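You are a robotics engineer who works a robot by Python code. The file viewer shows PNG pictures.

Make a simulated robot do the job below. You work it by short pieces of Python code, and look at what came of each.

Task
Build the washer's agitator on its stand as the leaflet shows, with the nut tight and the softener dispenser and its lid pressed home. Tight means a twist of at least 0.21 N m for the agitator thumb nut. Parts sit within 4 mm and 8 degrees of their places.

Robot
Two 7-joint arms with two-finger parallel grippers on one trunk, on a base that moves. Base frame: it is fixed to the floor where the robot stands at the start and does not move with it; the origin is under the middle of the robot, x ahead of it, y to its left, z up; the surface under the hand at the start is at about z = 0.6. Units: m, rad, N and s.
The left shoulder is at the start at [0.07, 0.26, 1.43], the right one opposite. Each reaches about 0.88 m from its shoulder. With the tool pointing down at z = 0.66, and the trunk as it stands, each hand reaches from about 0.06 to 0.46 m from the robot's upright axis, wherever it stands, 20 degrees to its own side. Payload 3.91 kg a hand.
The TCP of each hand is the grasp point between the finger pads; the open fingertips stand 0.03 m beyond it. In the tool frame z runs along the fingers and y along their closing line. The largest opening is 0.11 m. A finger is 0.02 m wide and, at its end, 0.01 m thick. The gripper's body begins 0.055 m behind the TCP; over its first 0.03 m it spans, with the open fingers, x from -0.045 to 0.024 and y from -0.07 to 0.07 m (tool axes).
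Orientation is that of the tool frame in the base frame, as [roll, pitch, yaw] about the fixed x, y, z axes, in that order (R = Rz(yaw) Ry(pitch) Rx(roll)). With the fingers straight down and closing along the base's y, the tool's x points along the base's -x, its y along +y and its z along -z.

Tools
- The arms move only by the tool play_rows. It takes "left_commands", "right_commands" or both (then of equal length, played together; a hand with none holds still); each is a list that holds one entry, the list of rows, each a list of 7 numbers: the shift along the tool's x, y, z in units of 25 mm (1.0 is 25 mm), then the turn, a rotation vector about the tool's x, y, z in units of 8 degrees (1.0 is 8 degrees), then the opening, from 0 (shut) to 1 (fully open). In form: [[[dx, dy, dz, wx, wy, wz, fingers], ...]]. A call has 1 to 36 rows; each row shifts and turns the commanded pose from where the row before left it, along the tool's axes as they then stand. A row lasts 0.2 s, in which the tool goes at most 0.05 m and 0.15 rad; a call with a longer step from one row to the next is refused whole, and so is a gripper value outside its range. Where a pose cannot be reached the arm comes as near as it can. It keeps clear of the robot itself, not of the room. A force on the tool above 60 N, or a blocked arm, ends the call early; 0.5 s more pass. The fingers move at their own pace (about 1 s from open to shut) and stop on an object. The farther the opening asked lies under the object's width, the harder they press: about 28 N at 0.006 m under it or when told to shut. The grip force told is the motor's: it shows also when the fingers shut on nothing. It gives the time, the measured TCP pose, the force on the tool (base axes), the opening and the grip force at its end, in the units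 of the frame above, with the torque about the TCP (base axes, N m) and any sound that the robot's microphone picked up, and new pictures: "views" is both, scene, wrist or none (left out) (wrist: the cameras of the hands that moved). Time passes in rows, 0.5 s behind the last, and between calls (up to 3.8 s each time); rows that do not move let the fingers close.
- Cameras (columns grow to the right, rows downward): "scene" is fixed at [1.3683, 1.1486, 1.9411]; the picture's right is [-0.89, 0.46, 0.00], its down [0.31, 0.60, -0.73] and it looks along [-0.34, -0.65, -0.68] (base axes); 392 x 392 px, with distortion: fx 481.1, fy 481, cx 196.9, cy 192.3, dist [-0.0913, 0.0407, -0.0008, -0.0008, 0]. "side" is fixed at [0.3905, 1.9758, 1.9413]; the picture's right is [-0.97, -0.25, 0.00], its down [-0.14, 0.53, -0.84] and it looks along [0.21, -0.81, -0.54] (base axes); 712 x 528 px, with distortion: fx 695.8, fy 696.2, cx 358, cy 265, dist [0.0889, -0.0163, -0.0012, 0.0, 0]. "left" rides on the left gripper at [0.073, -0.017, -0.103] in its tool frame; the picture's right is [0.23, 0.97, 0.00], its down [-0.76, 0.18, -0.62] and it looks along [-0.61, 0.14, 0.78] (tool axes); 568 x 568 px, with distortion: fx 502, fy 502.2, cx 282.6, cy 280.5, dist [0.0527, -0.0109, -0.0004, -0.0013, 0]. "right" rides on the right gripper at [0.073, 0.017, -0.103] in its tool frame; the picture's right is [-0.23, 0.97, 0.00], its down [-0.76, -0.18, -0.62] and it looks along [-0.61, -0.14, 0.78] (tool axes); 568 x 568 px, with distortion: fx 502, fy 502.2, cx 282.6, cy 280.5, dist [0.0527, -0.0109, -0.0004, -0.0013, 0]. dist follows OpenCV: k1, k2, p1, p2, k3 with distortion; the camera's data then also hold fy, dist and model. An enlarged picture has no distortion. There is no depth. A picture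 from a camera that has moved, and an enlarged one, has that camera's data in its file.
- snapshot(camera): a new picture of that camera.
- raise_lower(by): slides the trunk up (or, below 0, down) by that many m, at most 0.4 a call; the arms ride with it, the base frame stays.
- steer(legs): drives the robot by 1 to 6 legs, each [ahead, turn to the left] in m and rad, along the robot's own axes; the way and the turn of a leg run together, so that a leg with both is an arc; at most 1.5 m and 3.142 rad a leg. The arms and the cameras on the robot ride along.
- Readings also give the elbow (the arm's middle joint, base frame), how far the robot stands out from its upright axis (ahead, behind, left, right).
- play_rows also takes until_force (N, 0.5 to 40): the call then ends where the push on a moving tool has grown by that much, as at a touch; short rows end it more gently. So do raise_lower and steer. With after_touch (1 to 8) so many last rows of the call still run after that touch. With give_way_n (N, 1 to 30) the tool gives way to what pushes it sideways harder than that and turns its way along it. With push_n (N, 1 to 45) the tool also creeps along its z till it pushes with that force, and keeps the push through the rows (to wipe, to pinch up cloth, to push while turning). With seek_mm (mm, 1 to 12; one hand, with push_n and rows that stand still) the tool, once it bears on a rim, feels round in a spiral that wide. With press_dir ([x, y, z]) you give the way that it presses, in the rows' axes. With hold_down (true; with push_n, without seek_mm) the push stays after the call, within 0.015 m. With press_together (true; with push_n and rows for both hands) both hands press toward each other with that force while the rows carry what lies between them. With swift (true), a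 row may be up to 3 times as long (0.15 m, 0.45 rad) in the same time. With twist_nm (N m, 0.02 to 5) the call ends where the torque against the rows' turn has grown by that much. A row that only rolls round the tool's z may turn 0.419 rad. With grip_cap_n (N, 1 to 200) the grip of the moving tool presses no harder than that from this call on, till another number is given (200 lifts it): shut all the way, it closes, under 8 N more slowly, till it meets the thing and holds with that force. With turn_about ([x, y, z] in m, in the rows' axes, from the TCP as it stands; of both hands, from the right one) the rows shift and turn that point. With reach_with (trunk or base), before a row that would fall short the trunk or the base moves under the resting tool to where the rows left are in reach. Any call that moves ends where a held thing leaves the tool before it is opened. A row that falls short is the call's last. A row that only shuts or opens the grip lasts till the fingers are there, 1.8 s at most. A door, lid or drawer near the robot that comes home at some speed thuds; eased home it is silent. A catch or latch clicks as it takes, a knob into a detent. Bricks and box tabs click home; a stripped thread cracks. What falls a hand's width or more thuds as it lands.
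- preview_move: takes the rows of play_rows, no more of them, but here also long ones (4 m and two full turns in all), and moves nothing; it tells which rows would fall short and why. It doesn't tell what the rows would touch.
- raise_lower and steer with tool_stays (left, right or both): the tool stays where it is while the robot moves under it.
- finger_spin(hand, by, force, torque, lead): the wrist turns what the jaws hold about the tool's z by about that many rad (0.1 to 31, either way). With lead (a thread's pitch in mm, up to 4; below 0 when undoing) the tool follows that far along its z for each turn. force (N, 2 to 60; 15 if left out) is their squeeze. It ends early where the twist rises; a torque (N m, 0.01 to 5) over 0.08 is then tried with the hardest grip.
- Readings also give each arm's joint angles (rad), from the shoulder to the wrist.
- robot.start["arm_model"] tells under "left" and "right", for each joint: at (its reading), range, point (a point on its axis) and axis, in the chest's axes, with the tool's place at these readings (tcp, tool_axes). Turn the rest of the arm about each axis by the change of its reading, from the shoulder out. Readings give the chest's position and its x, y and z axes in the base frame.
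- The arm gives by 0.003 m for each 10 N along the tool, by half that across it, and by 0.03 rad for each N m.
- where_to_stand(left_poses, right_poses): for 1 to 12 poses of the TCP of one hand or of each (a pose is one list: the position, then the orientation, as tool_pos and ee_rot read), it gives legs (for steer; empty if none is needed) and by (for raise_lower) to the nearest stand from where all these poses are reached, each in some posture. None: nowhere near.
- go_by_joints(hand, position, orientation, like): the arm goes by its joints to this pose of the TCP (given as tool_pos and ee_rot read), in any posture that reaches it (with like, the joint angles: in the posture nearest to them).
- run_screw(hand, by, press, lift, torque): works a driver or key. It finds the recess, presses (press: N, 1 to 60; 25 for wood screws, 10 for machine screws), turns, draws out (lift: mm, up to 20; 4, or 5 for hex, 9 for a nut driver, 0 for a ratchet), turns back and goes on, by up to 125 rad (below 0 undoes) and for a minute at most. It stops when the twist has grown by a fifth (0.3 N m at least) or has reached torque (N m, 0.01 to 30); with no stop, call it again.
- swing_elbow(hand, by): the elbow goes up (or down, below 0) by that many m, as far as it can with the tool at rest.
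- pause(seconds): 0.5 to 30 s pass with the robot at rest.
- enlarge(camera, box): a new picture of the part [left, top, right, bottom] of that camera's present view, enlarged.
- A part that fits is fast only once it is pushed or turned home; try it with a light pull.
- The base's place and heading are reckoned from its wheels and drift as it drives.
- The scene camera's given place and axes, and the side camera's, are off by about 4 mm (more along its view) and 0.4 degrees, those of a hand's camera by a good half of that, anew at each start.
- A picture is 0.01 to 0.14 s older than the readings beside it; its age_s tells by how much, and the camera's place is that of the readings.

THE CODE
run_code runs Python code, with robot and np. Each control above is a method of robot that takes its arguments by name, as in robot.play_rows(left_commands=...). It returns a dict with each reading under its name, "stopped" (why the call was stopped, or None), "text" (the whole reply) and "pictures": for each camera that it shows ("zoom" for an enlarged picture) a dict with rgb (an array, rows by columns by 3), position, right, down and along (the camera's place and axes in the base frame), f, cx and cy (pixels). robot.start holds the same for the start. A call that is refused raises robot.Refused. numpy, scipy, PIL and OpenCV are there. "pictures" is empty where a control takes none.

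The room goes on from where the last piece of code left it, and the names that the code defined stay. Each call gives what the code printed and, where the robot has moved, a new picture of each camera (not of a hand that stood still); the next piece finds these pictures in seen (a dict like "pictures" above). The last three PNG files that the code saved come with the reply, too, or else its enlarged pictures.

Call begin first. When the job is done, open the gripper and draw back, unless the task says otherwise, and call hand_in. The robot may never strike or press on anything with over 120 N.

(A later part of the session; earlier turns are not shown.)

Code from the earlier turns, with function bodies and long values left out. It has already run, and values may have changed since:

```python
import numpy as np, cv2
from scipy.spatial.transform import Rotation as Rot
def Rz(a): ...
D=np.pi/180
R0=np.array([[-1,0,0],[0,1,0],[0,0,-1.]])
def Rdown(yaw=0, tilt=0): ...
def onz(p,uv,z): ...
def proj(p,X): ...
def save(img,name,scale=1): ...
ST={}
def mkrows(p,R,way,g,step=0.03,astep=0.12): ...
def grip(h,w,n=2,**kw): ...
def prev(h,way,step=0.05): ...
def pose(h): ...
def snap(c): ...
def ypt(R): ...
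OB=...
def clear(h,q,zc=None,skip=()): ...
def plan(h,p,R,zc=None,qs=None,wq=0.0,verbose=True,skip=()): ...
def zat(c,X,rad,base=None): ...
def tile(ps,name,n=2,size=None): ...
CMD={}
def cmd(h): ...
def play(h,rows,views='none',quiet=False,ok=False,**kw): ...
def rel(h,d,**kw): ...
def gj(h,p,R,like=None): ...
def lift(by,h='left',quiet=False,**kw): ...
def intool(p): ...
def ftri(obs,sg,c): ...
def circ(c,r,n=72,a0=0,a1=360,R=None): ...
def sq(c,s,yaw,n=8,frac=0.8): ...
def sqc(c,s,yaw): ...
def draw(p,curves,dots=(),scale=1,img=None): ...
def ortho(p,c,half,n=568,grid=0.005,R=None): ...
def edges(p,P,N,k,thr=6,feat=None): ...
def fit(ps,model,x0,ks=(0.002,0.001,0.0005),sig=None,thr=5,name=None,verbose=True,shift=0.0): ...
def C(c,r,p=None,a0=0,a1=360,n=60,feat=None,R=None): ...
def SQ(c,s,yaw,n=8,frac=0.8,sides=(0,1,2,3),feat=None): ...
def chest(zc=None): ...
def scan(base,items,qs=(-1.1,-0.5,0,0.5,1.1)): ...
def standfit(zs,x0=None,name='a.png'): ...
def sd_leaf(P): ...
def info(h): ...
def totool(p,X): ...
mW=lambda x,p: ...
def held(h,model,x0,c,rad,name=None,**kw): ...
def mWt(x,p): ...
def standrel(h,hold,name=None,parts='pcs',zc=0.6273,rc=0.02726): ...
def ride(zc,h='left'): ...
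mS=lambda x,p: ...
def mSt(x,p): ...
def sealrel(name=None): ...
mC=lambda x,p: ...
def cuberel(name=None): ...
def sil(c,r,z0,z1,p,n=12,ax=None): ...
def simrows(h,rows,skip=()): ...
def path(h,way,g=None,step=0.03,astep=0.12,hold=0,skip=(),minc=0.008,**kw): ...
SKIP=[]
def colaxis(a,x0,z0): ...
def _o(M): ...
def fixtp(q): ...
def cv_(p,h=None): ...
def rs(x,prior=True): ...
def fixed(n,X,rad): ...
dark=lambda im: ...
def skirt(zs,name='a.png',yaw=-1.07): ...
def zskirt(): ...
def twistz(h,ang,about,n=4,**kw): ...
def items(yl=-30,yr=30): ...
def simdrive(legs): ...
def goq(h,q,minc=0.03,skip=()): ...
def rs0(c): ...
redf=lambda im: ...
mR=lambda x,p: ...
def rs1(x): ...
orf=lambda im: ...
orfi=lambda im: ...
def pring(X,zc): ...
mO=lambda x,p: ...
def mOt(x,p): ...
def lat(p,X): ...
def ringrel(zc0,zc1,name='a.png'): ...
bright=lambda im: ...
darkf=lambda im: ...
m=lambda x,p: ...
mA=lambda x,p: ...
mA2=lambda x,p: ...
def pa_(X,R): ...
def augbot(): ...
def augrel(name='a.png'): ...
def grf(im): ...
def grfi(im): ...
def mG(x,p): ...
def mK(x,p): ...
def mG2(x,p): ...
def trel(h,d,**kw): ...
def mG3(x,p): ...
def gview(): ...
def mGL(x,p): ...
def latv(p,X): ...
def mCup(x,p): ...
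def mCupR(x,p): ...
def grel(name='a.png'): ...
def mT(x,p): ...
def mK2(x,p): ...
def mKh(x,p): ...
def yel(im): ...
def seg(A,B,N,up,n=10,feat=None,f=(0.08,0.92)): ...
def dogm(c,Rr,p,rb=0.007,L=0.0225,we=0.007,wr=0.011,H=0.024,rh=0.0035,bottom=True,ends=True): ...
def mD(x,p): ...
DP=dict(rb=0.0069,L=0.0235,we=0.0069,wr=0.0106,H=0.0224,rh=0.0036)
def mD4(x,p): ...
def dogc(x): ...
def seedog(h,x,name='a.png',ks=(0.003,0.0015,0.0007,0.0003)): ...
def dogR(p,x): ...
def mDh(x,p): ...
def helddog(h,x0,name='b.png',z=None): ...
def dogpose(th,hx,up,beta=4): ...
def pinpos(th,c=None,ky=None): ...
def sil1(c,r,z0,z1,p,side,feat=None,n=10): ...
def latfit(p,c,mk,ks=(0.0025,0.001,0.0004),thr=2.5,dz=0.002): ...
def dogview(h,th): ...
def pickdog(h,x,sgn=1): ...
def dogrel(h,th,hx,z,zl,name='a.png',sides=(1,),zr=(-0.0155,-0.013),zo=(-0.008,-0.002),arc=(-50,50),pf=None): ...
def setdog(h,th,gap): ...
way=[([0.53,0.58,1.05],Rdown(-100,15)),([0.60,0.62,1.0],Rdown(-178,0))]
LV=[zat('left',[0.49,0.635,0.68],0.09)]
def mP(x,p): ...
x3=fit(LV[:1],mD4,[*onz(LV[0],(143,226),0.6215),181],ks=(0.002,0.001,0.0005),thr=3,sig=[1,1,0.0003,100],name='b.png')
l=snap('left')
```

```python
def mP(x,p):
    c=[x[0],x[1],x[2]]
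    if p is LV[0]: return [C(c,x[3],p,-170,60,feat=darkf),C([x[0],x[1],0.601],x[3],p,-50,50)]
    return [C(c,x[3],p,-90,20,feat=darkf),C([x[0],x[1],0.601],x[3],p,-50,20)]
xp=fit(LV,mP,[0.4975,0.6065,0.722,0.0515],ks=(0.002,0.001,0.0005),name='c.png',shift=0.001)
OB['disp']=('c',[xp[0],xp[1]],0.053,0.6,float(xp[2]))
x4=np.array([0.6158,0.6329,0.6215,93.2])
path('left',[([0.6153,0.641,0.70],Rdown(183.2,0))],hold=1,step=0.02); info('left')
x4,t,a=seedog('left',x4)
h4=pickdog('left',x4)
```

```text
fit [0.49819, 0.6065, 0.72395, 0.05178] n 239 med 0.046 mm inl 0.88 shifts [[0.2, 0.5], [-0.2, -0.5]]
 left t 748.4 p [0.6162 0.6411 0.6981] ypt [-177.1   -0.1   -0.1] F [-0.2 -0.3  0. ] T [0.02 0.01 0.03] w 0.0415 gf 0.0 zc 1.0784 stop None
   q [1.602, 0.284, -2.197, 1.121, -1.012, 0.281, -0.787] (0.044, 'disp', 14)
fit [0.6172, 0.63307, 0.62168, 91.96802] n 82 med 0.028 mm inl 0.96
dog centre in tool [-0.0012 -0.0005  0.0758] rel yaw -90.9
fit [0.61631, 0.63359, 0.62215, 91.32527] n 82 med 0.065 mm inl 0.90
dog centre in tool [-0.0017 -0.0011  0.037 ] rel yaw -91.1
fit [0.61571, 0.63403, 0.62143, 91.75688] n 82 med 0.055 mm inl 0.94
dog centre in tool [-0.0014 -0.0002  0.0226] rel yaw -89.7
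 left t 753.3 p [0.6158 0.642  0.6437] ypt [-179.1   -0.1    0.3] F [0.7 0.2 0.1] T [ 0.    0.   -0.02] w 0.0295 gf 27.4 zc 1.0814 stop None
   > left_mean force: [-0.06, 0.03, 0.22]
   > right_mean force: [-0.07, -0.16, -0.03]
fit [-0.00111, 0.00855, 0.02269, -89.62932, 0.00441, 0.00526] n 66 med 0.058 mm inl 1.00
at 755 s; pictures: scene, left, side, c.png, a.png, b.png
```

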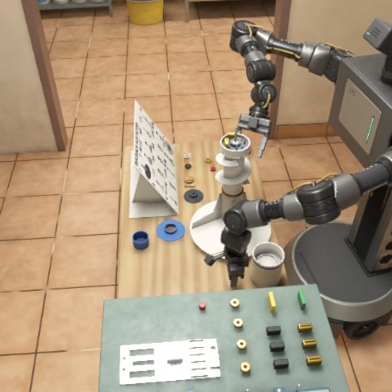

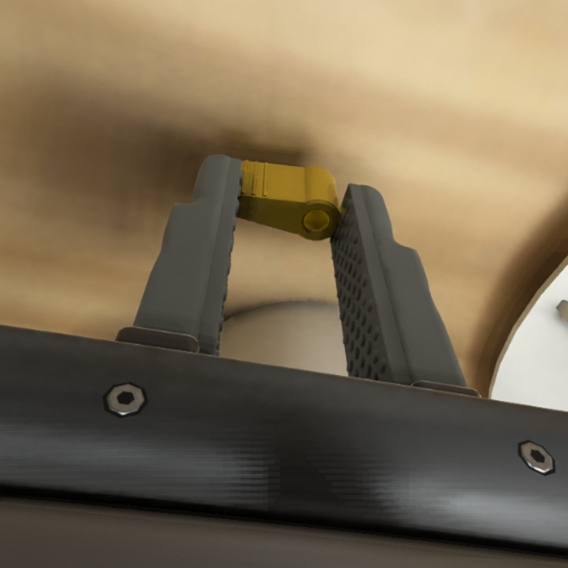

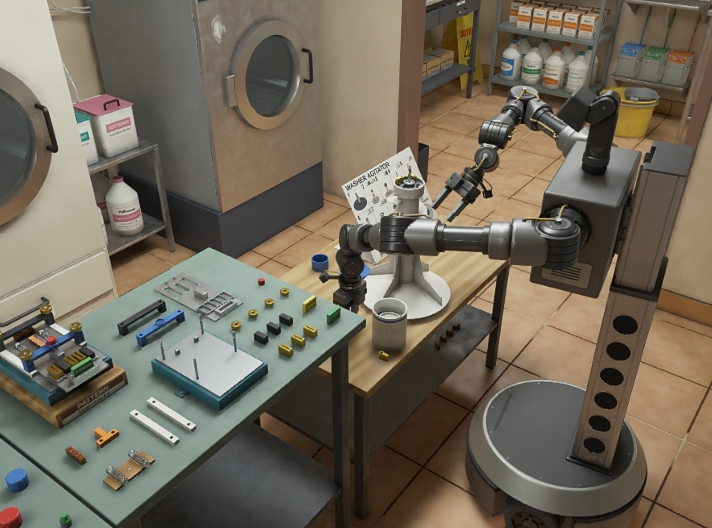

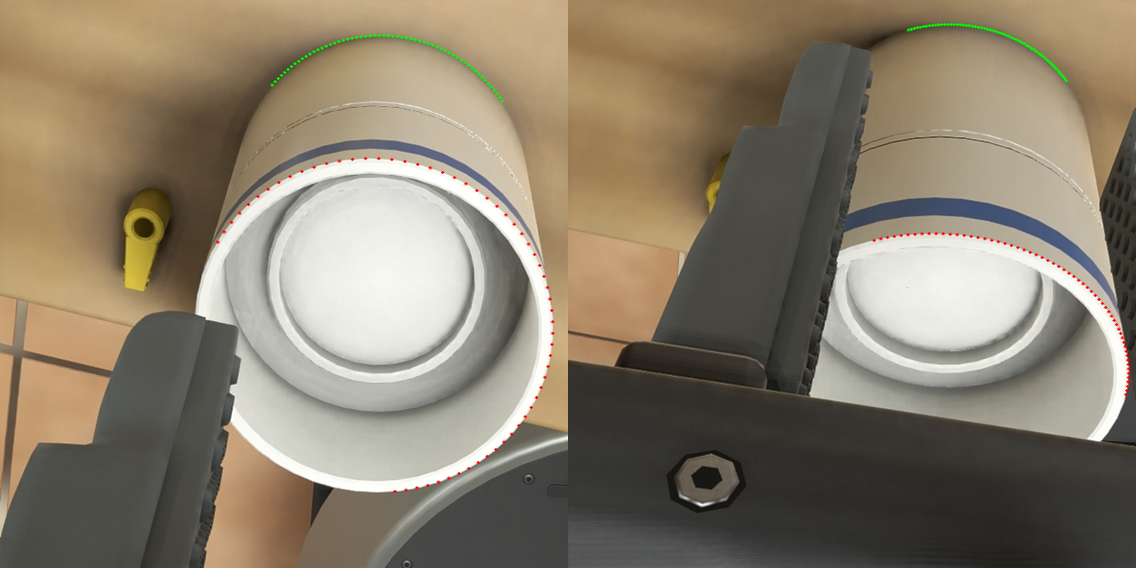

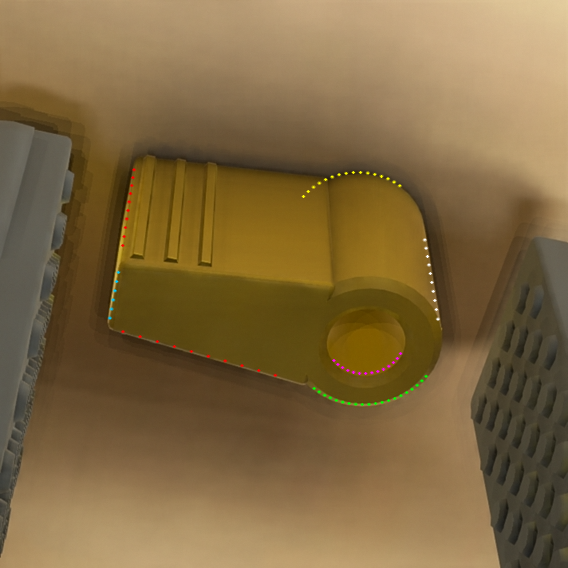

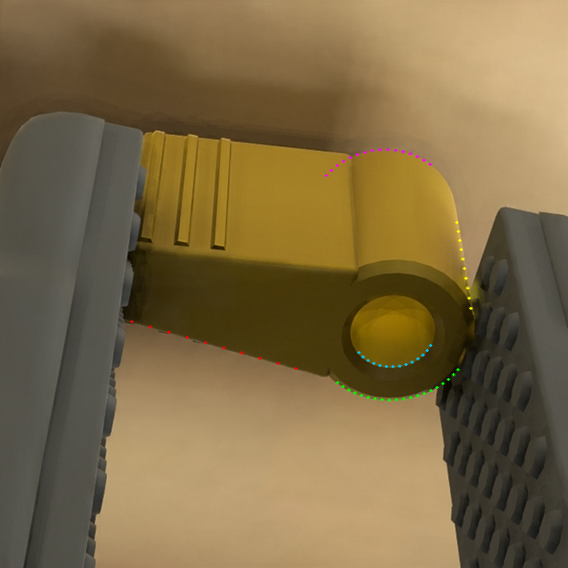

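```python
path('left',[([0.615,0.635,0.80],None)],step=0.025,quiet=True)
lift(0.208,'left'); info('left'); info('right')
P,R,yw=dogpose(90,h4,0.008,beta=5); print(P,yw)
way=[([0.58,0.54,1.11],R),([P[0],P[1],1.11],None),(P,None)]
CMD.pop('left',None)
prev('left',way)
path('left',way[:1],step=0.025,hold=1); info('left')
CMD.pop('left',None); SKIP[:]=['agi','agis','agi3']
path('left',[([P[0],P[1],1.105],R),(P,R,None,0.008)],step=0.02,hold=2); info('left')
z,zl=dogview('left',90); tile([z,zl],'b.png')
for s in (1,-1): print(s,proj(zl,sil1(pinpos(90),0.0069,1.03,1.04,zl,s)[0][0]))
```

```text
left t 759.6 p [0.6165 0.6341 1.0057] ypt [-179.1    0.1    0.2] F [-0.2  0.4  0.1] T [0.01 0.04 0.01] w 0.0295 gf 27.4 zc 1.2876 stop None
   q [1.759, 0.328, -2.084, 1.232, -1.194, 0.319, -0.812] (0.128, 'agi', 14)
   q [1.738, 0.73, -1.698, 2.377, -0.855, -0.431, 2.189] (0.174, 'agi', 13)
[0.579  0.4169 1.0752] 263.9293180656432
every row is in reach
 left t 762.8 p [0.5793 0.5396 1.112 ] ypt [-96.2  -0.2  -0.1] F [-0.1  1.8 -0.1] T [ 0.02  0.02 -0.05] w 0.0295 gf 27.4 zc 1.2879 stop None
   q [1.997, 0.236, -2.046, 1.506, -1.232, 0.433, 0.963] (0.145, 'agis', 12)
 left t 765.5 p [0.5805 0.4173 1.0734] ypt [-96.2  -0.2  -0.1] F [-0.3  1.  -0.2] T [0.01 0.03 0.  ] w 0.0295 gf 27.5 zc 1.2848 stop None
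   > left_mean force: [-0.41, 0.13, -0.4]
   > right_mean force: [-0.06, -0.15, 0.33]
   q [1.906, -0.021, -1.991, 1.388, -1.211, 0.403, 1.129] (0.054, 'agis', 12)
1 [219.8322 330.7801]
-1 [359.5796 303.3531]
at 766 s; pictures: scene, right, left, side, b.png
```

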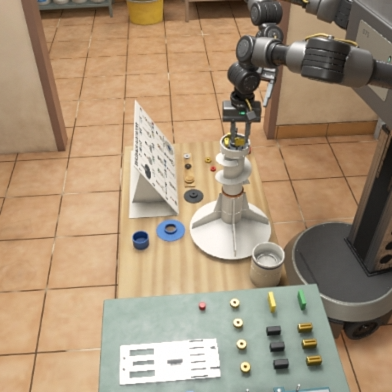

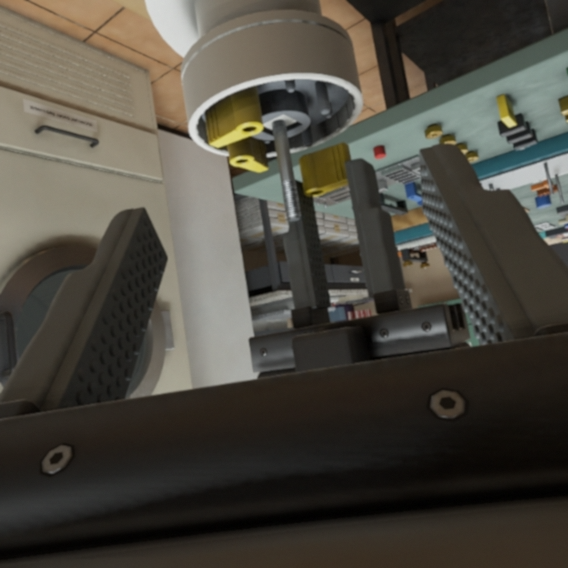

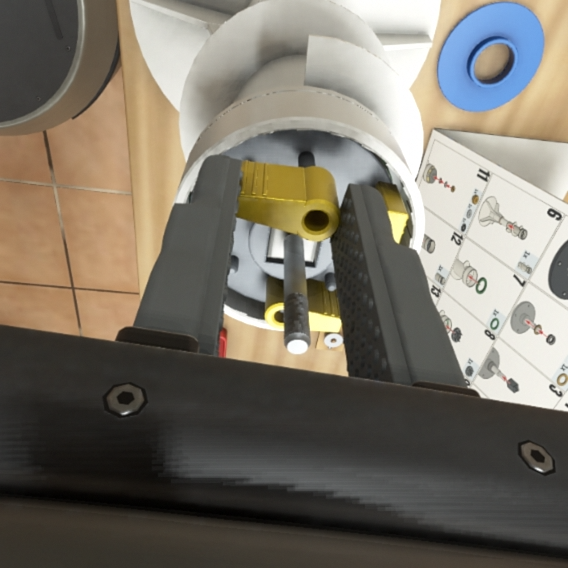

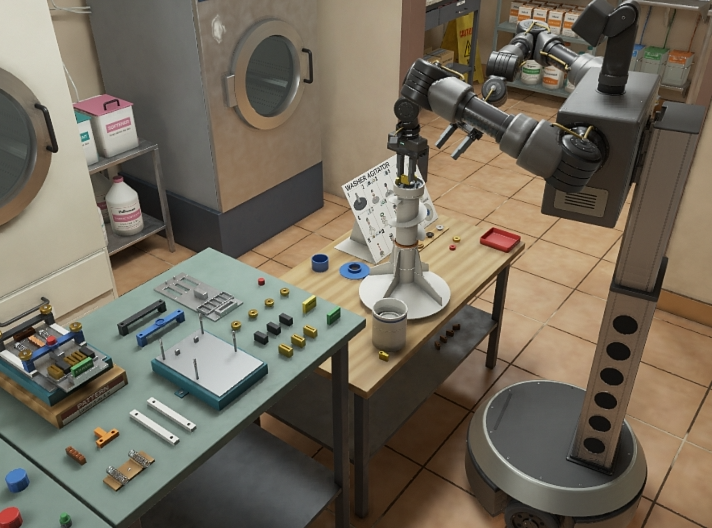

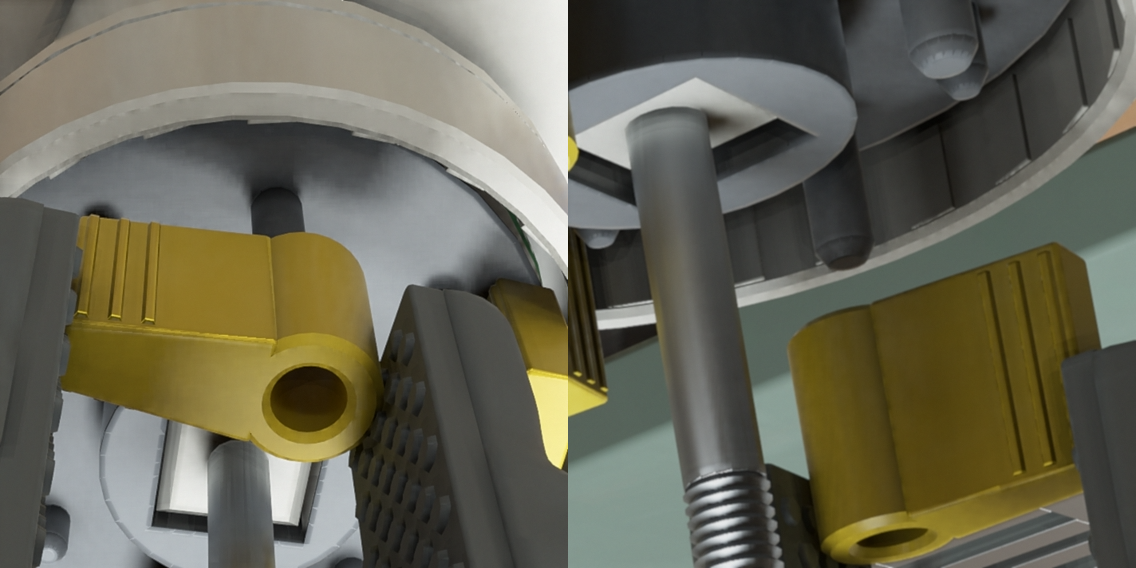

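```python
def footrel(th,hx,z,gap=None):
    pn=pinpos(th); db=z['tp']+z['tR']@[hx[0],hx[1],hx[2]+0.022]
    zf=1.007 if gap is None else db[2]-gap-0.0155
    x=fit([z],lambda x,p:[C([x[0],x[1],zf],0.003,p,-90,90,n=20,feat=bright)],pn[:2],ks=(0.003,0.0015,0.0006),thr=1.5,verbose=False)
    print('own camera: move',x-db[:2]); return x-db[:2],fit.ims[0]
d,gap=dogrel('left',90,h4,z,zl,sides=(1,),arc=(10,60),name='a.png')
d2,im=footrel(90,h4,z); d2,im=footrel(90,h4,z,gap); save(im,'b.png')
```

```text
lat -0.0014 0.0001 -> move [-0.0011 -0.0016] gap 0.0065 own gap 0.0052 cond 0.69
own camera: move [-0.0014 -0.0006]
own camera: move [-0.0012 -0.0011]
at 766 s; pictures: a.png, b.png
```

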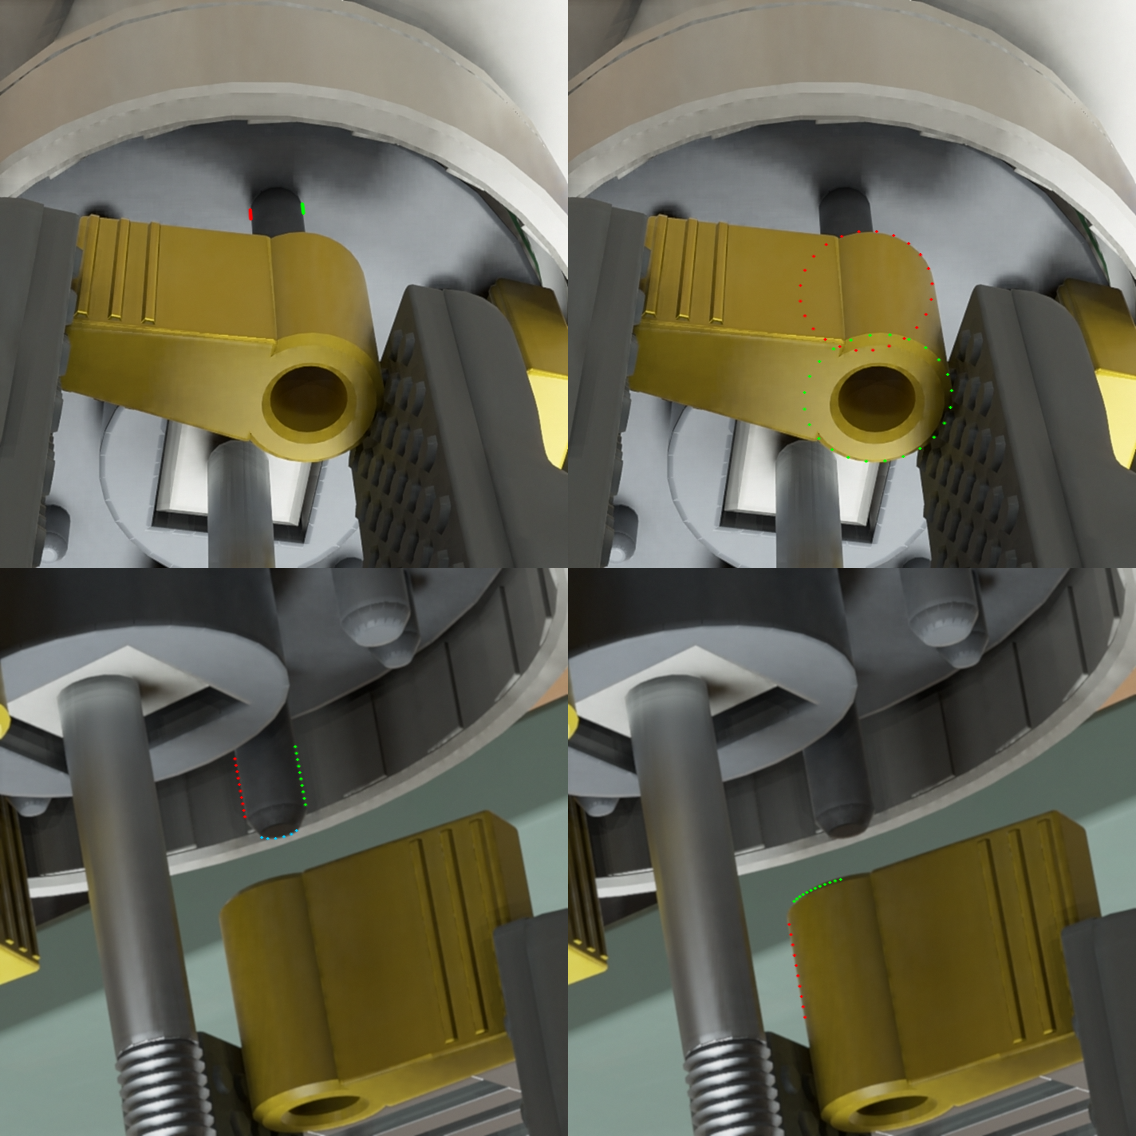

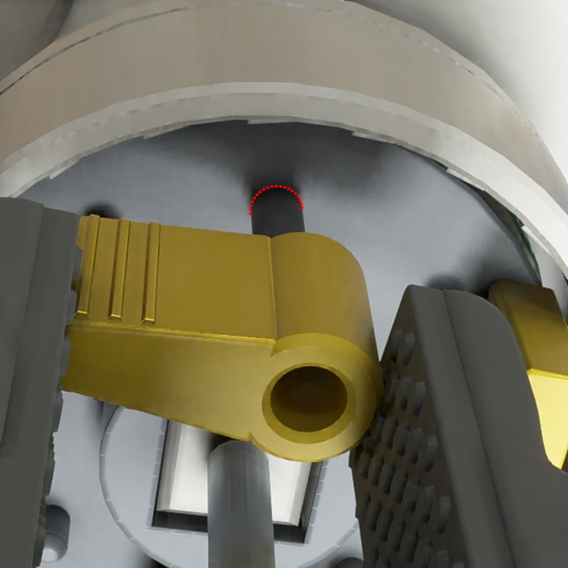

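```python
rel('left',[-0.001,-0.001,-(gap-0.003)],step=0.003,hold=2,until_force=4)
z,zl=dogview('left',90)
d,gap=dogrel('left',90,h4,z,zl,sides=(1,),arc=(10,60),name='a.png')
d2,im=footrel(90,h4,z,gap)
```

```text
left t 766.7 p [0.5787 0.4154 1.071 ] ypt [-96.2  -0.2  -0.1] F [-0.2  0.  -0.2] T [ 0.   -0.03  0.  ] w 0.0295 gf 27.6 zc 1.2848 stop None
   > left_mean force: [0.01, -0.22, 0.23]
   > right_mean force: [-0.4, 0.18, 0.22]
lat 0.0006 -0.0009 -> move [ 0.0007 -0.0006] gap 0.0037 own gap 0.0028 cond 0.7
own camera: move [ 0.0006 -0.0002]
at 767 s; pictures: scene, side, a.png
```

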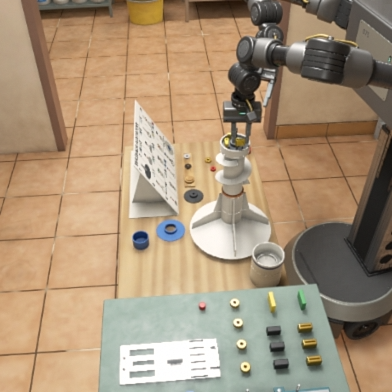

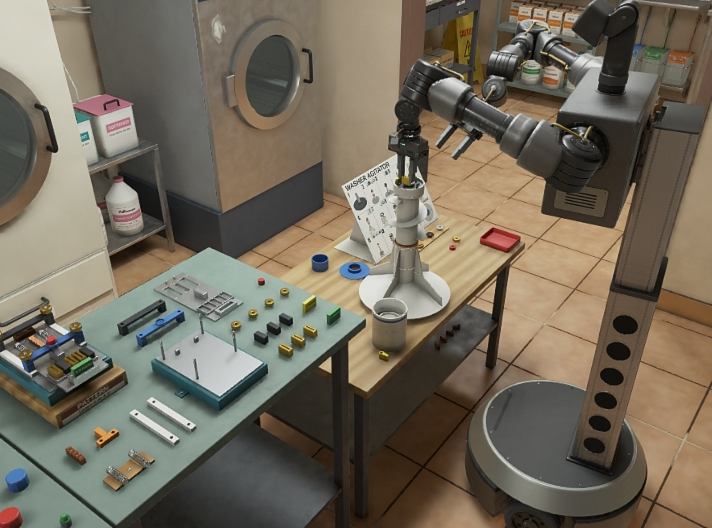

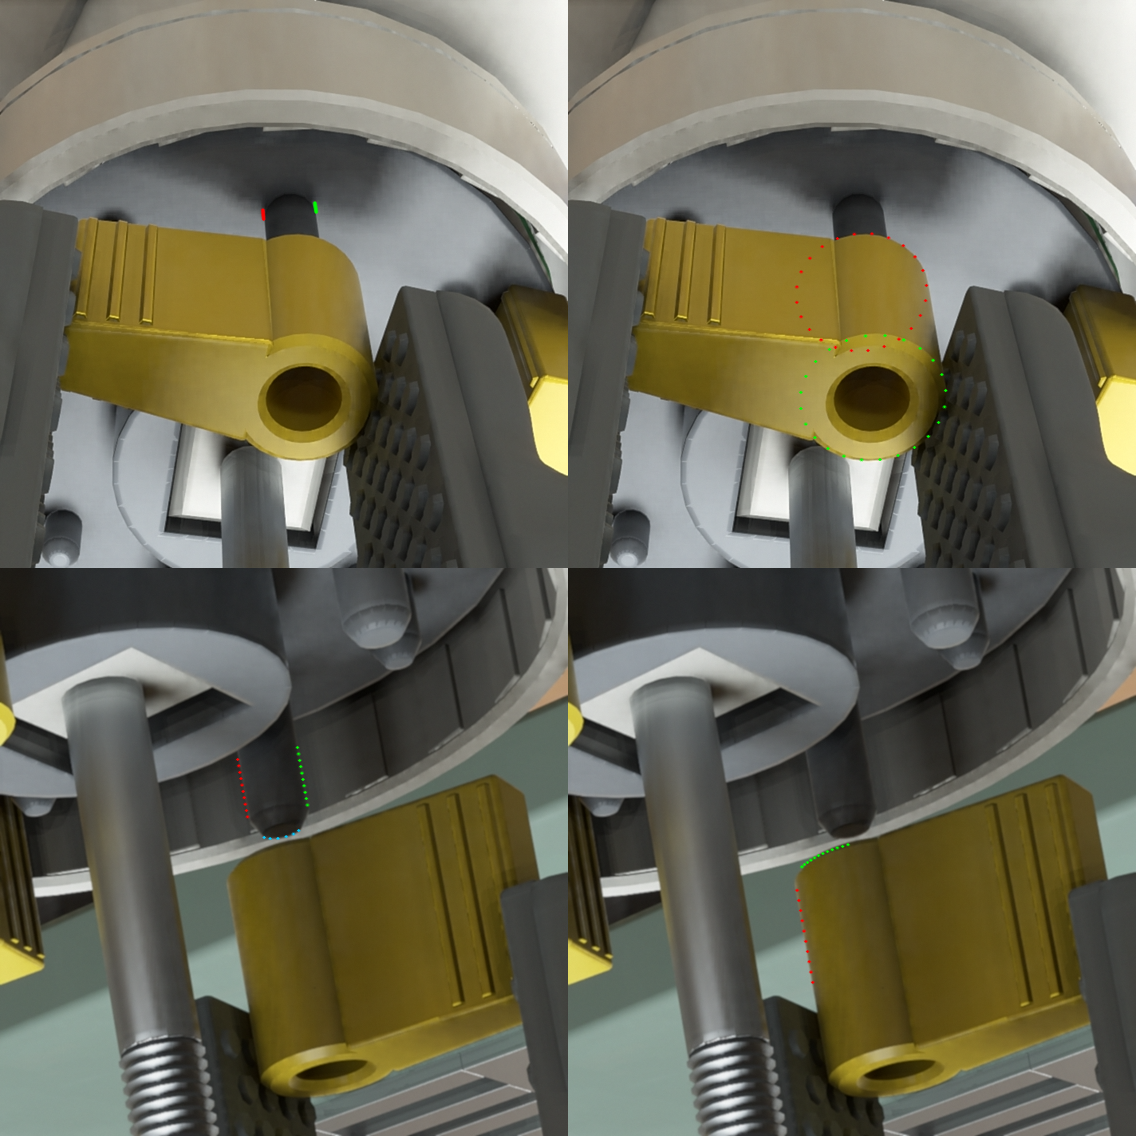

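```python
rel('left',[0.0004,-0.0002,-0.001],step=0.003,hold=1,quiet=True)
xc=setdog('left',90,gap-0.001)
```

```text
left t 770.3 p [0.5803 0.4148 1.052 ] ypt [-96.2  -0.2  -0.1] F [-0.5 -0.3  0.5] T [-0.01  0.02  0.  ] w 0.0295 gf 27.6 zc 1.2848 stop stopped in row 13 (left hand): the force on the tool changed by as much as was asked; the commanded pose now lies on the row's line, as far along as the tool got
   > stopped in row 13 (left hand): the force on the tool changed by as much as was asked; the commanded pose now lies on the row's line, as far along as the tool got
went 0.01770000000000005 expected 0.01849900479987395
fit [0.58775, 0.41404, 1.03016, 174.48793] n 83 med 0.065 mm inl 0.95
at 773 s; pictures: scene, left, side, a.png
```

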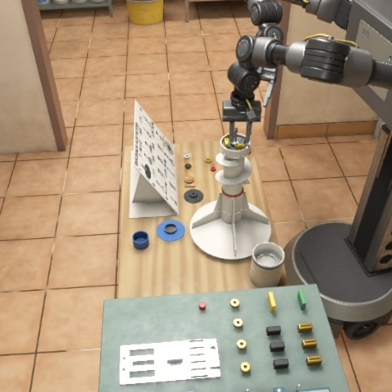

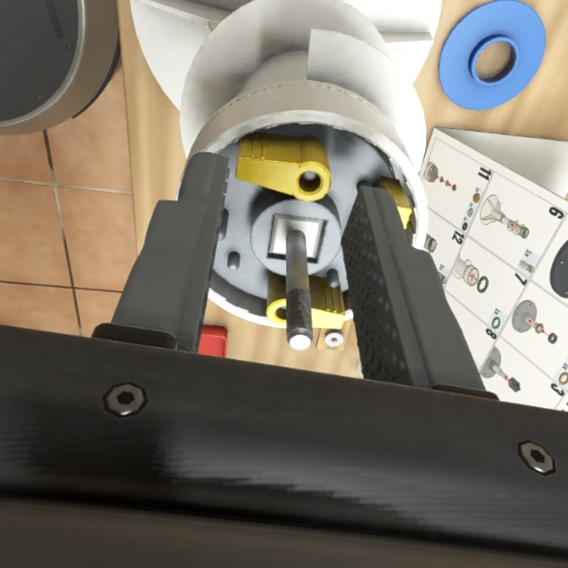

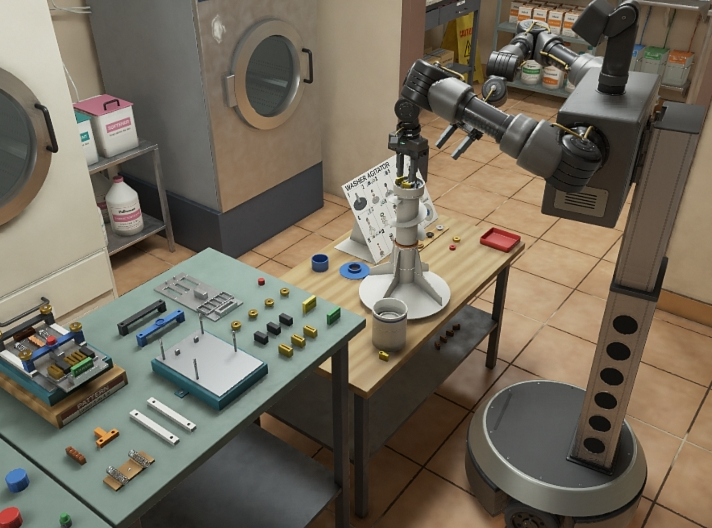

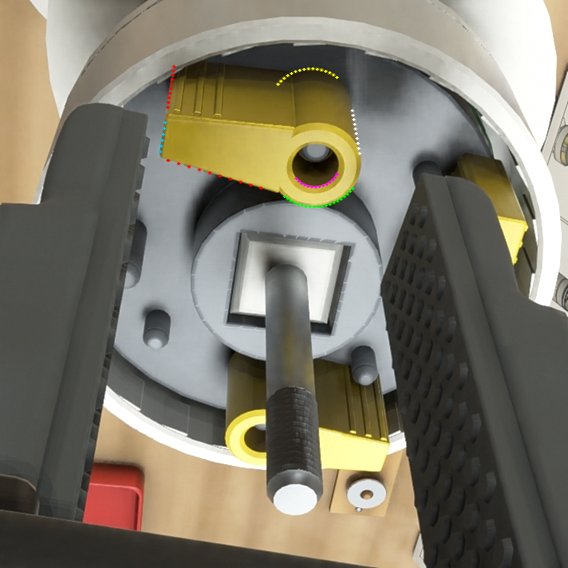

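```python
rel('left',[0,0.005,0.04],step=0.015,quiet=True)
SKIP[:]=[]
R3=Rdown(91.5,-6); P3=dogc(x3)-R3@[0,0,0.022]; print(P3)
for zc in(1.28,1.24,1.2,1.15):
    b=plan('left',P3,R3,zc,qs=(-1.3,-1.0,-0.65,-0.3),skip=('disp',))
    if b: print('    disp',clear('left',b[1],zc,skip=[k for k in OB if k!='disp']))
way=[([0.54,0.56,1.10],Rdown(-150,0)),([0.48,0.66,1.0],Rdown(-220,0)),([0.465,0.69,0.85],R3),(P3,None)]
prev('left',way)
p,R=cmd('left'); print(simrows('left',mkrows(p,R,way,0.4),skip=('agis','disp')))
s=zat('side',pose('left')[0]+[0,0.02,0.08],0.11); s2=zat('scene',pose('left')[0]+[0,0.02,0.08],0.11); s3=snap('right'); tile([s2,s3],'a.png'); save(s['rgb'],'b.png')
```

```text
[0.4623 0.6885 0.6434]
plan left zc 1.28 cost 0.14 [ 0.27  0.03  0.28  1.1  -0.3  -1.4   1.44] (0.037, 'green', 8)
    disp (0.01, 'disp', 18)
plan left zc 1.24 cost 0.24 [ 0.25 -0.01  0.32  1.27 -0.3  -1.55  1.41] (0.037, 'green', 8)
    disp (0.01, 'disp', 18)
plan left zc 1.2 cost 0.46 [ 0.25 -0.05  0.36  1.42 -0.3  -1.69  1.39] (0.037, 'green', 8)
    disp (0.01, 'disp', 18)
plan left zc 1.15 cost 0.98 [ 0.27 -0.08  0.39  1.57 -0.3  -1.85  1.36] (0.037, 'green', 8)
    disp (0.01, 'disp', 18)
every row is in reach
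((0.037, 'green', 8), array([ 1.1847,  0.3447, -2.6396,  1.0813, -0.2603,  0.1644, -2.2485]))
at 774 s; pictures: scene, left, side, a.png, b.png
```

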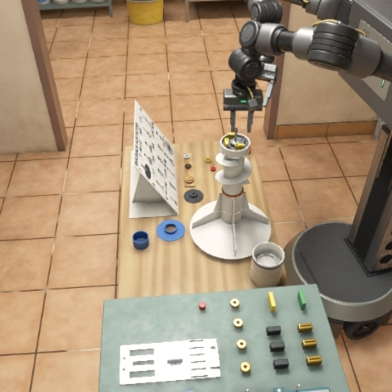

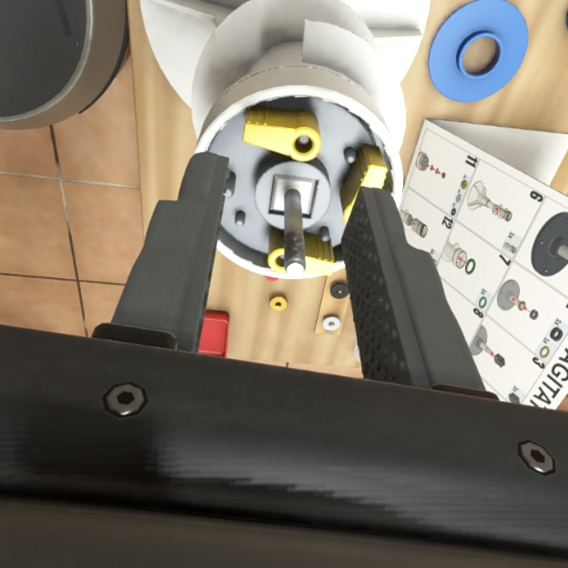

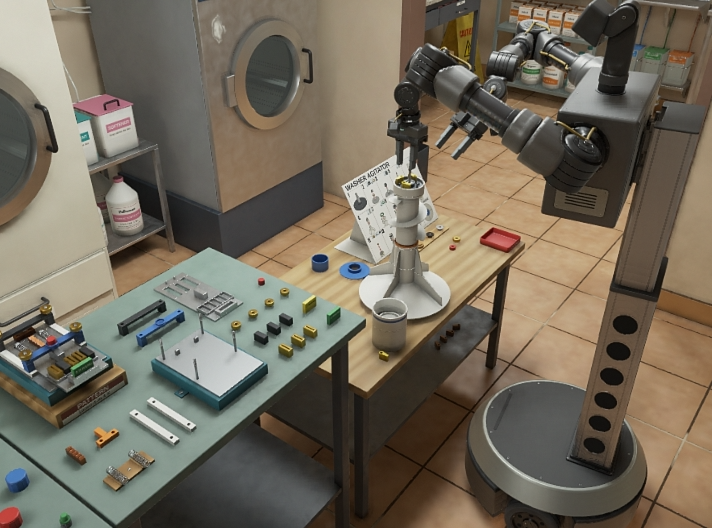

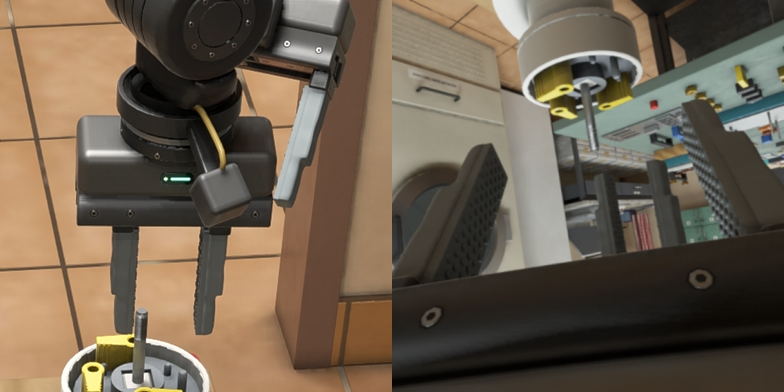

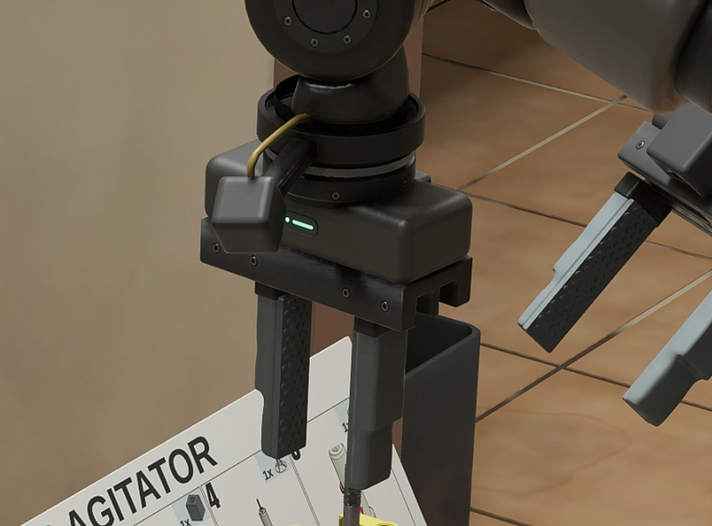

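```python
path('left',way[:1],step=0.025,skip=('agis',),g=0.042/0.11,quiet=True)
path('left',way[1:3],step=0.025,hold=1); info('left')
CMD.pop('left',None)
prev('left',[(P3+[0,0.004,0.06],R3),(P3,R3)])
path('left',[(P3+[0,0.004,0.06],R3)],step=0.01,hold=2,until_force=6); info('left')
x3,t,a=seedog('left',x3)
save(zat('side',[0.47,0.69,0.76],0.17)['rgb'],'b.png')
```

```text
left t 780.3 p [0.4652 0.6909 0.8491] ypt [91.6 -6.  -0.1] F [-0.9  0.5  0.7] T [ 0.02 -0.    0.02] w 0.0423 gf 0.1 zc 1.2846 stop None
   q [1.517, 0.714, -2.164, 1.684, -0.873, -0.037, -2.344] (0.072, 'green', 10)
every row is in reach
 left t 786.7 p [0.4618 0.6928 0.7026] ypt [91.2 -6.  -0. ] F [-0.4 -0.3  0.3] T [-0.04  0.01  0.03] w 0.0423 gf 0.1 zc 1.2846 stop None
   > left_mean force: [-0.04, -0.02, -0.12]
   > right_mean force: [0.34, -0.12, 0.35]
   q [1.201, 0.562, -2.192, 1.281, -0.644, -0.009, -2.519] (0.036, 'green', 8)
fit [0.47048, 0.68491, 0.62284, 179.10188] n 68 med 0.022 mm inl 0.99
dog centre in tool [-0.0022  0.0009  0.0805] rel yaw 87.9
at 787 s; pictures: scene, left, side, a.png, b.png
```

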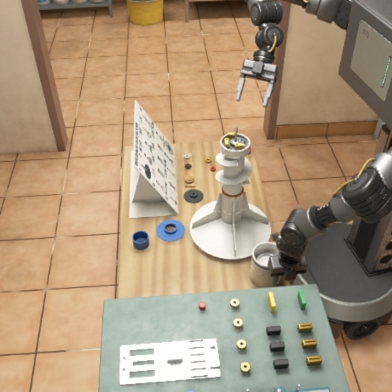

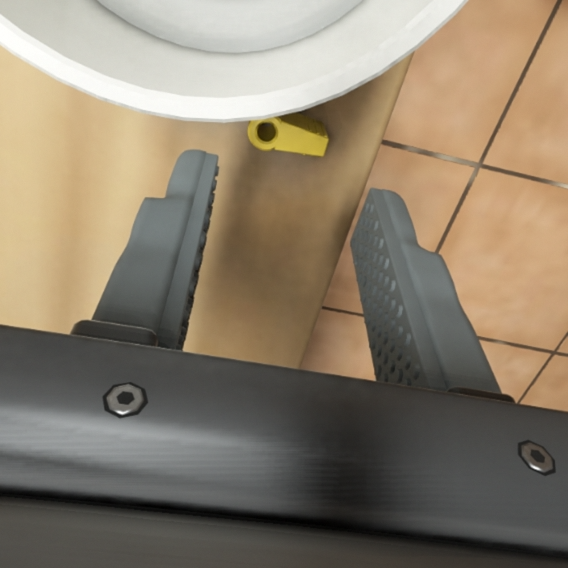

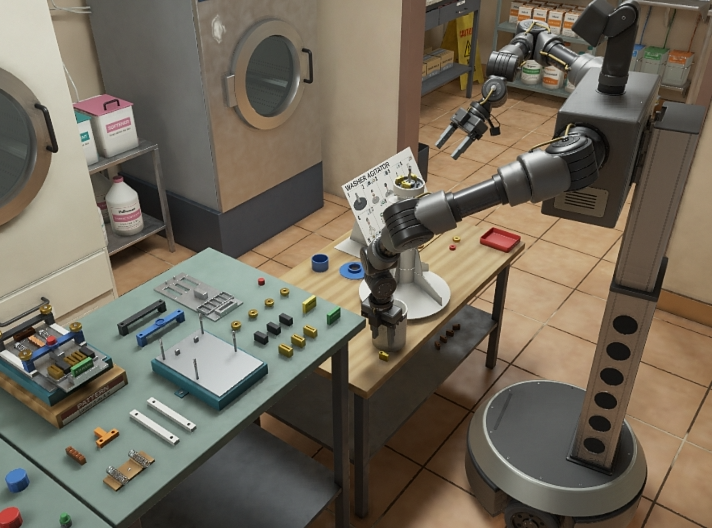

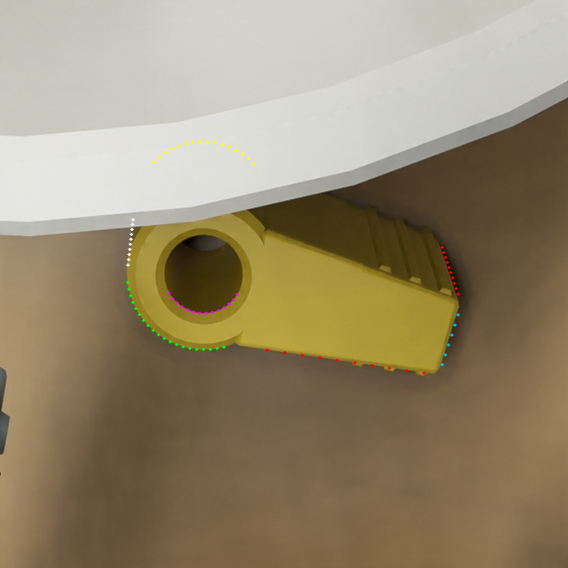

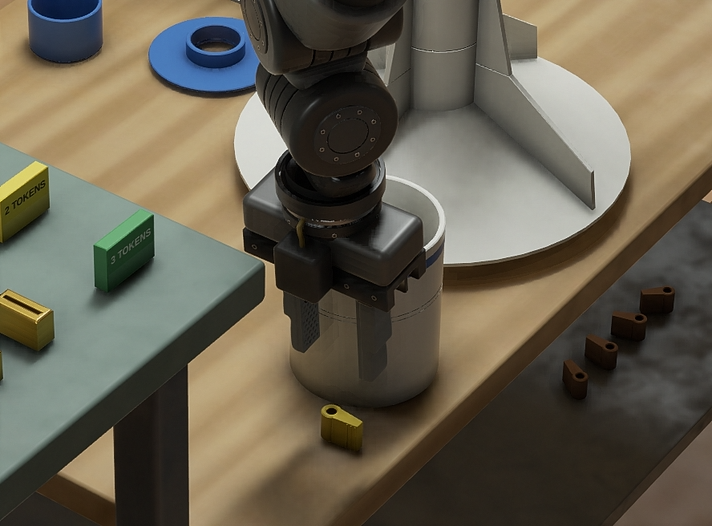

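```python
R3=Rdown(90,-6); c3=dogc([0.4705,0.6852,0.6215,180]); P3=c3-R3@[0.001,0,0.022]; print(P3)
r=path('left',[(P3+[0,0.002,0.025],R3),(P3,R3)],step=0.004,hold=2,until_force=4,skip=('disp',)); info('left')
s=zat('side',[0.465,0.686,0.635],0.045); s2=zat('side',[0.48,0.66,0.72],0.09); save(np.hstack([s['rgb'],s2['rgb']]),'a.png')
```

```text
[0.4622 0.6885 0.6433]
 left t 790.5 p [0.4613 0.6889 0.6429] ypt [89.8 -6.1  0.1] F [ 0.3  0.1 -0.5] T [0.02 0.04 0.01] w 0.0423 gf 0.1 zc 1.2846 stop None
   > left_mean force: [-0.29, -0.37, 0.0]
   > right_mean force: [-0.02, -0.23, -0.3]
   q [1.066, 0.454, -2.213, 1.028, -0.56, 0.077, -2.594] (0.008, 'disp', 18)
at 791 s; pictures: scene, left, side, a.png
```

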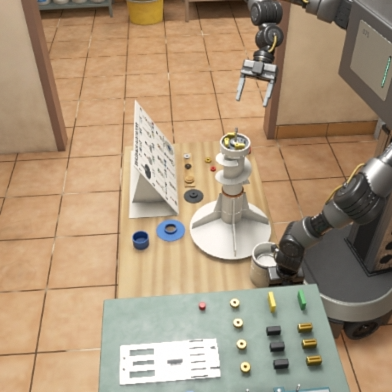

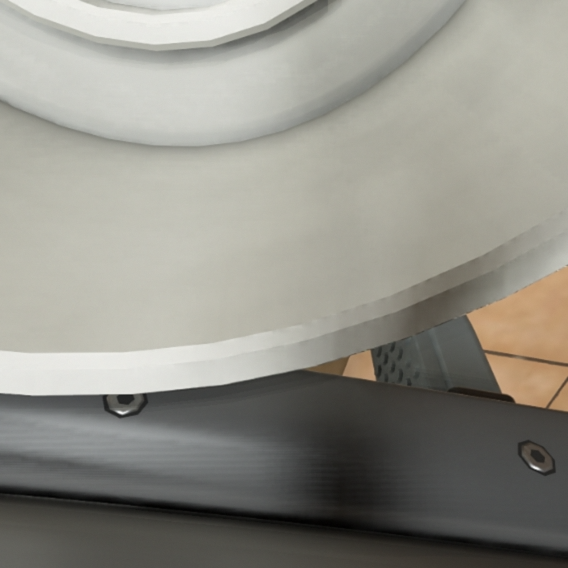

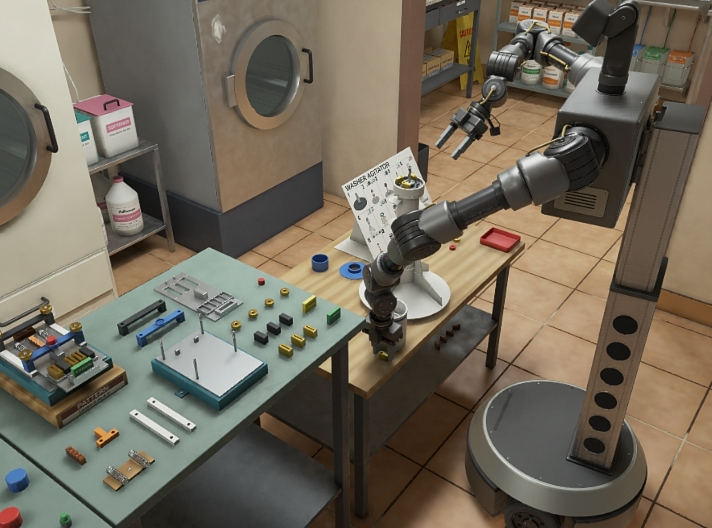

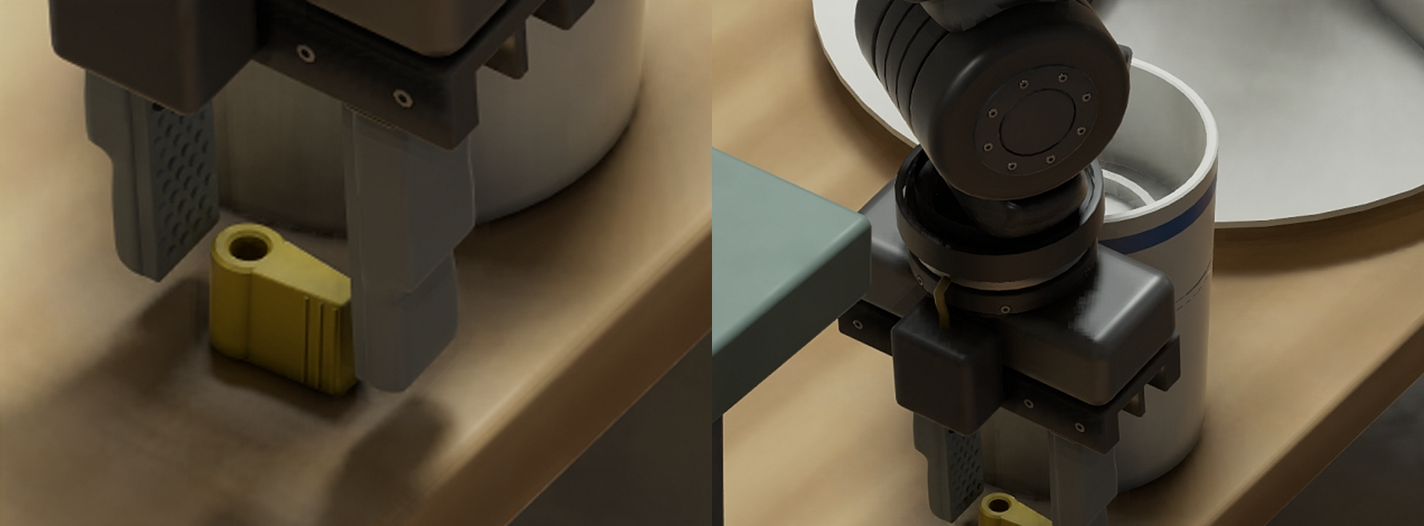

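```python
grip('left',0.033,3,quiet=True); grip('left',0.024,4)
assert ST['left_grip_width']>0.028
path('left',[(P3+[0,0.002,0.02],None,None,0.006),(P3+[0,0.008,0.13],None,None,0.015)],hold=2,skip=('disp',))
p,R=pose('left'); z=zat('left',p+R@[0,0,0.03],0.025)
def mDh(x,p): return dogm(p['tp']+p['tR']@np.array(x[:3]),dogR(p,x),p,ends=False,**DP)
# the dog is upright in the room, so tilted in the hand
rv=Rot.from_matrix((R@R0).T@Rz(ypt(R)[0]*D)).as_rotvec(); print(rv)
h3=fit([z],mDh,[0.001,-0.0083,0.022,90,rv[0],rv[1]],ks=(0.002,0.001,0.0006,0.0003),thr=3,name='a.png',sig=[1,0.002,0.001,100,0.01,0.01])
```

```text
left t 792.7 p [0.4614 0.6889 0.6425] ypt [89.8 -6.1  0.2] F [ 0.4 -0.2  0. ] T [-0.    0.01 -0.03] w 0.0294 gf 27.1 zc 1.2846 stop None
   > left_mean force: [0.01, 0.18, 0.46]
   > right_mean force: [0.33, 0.04, 0.12]
 left t 795.7 p [0.4609 0.6947 0.7733] ypt [89.8 -6.1  0.2] F [-0.1  0.2  0.8] T [ 0.02  0.01 -0.01] w 0.0294 gf 26.8 zc 1.2846 stop None
   > left_mean force: [-0.35, -0.2, 0.28]
   > right_mean force: [-0.08, -0.34, 0.11]
[-0.0036 -0.106   0.0002]
fit [0.00024, -0.00812, 0.02171, 89.02923, -0.003, -0.10292] n 68 med 0.021 mm inl 0.97
at 796 s; pictures: scene, left, side, a.png
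```

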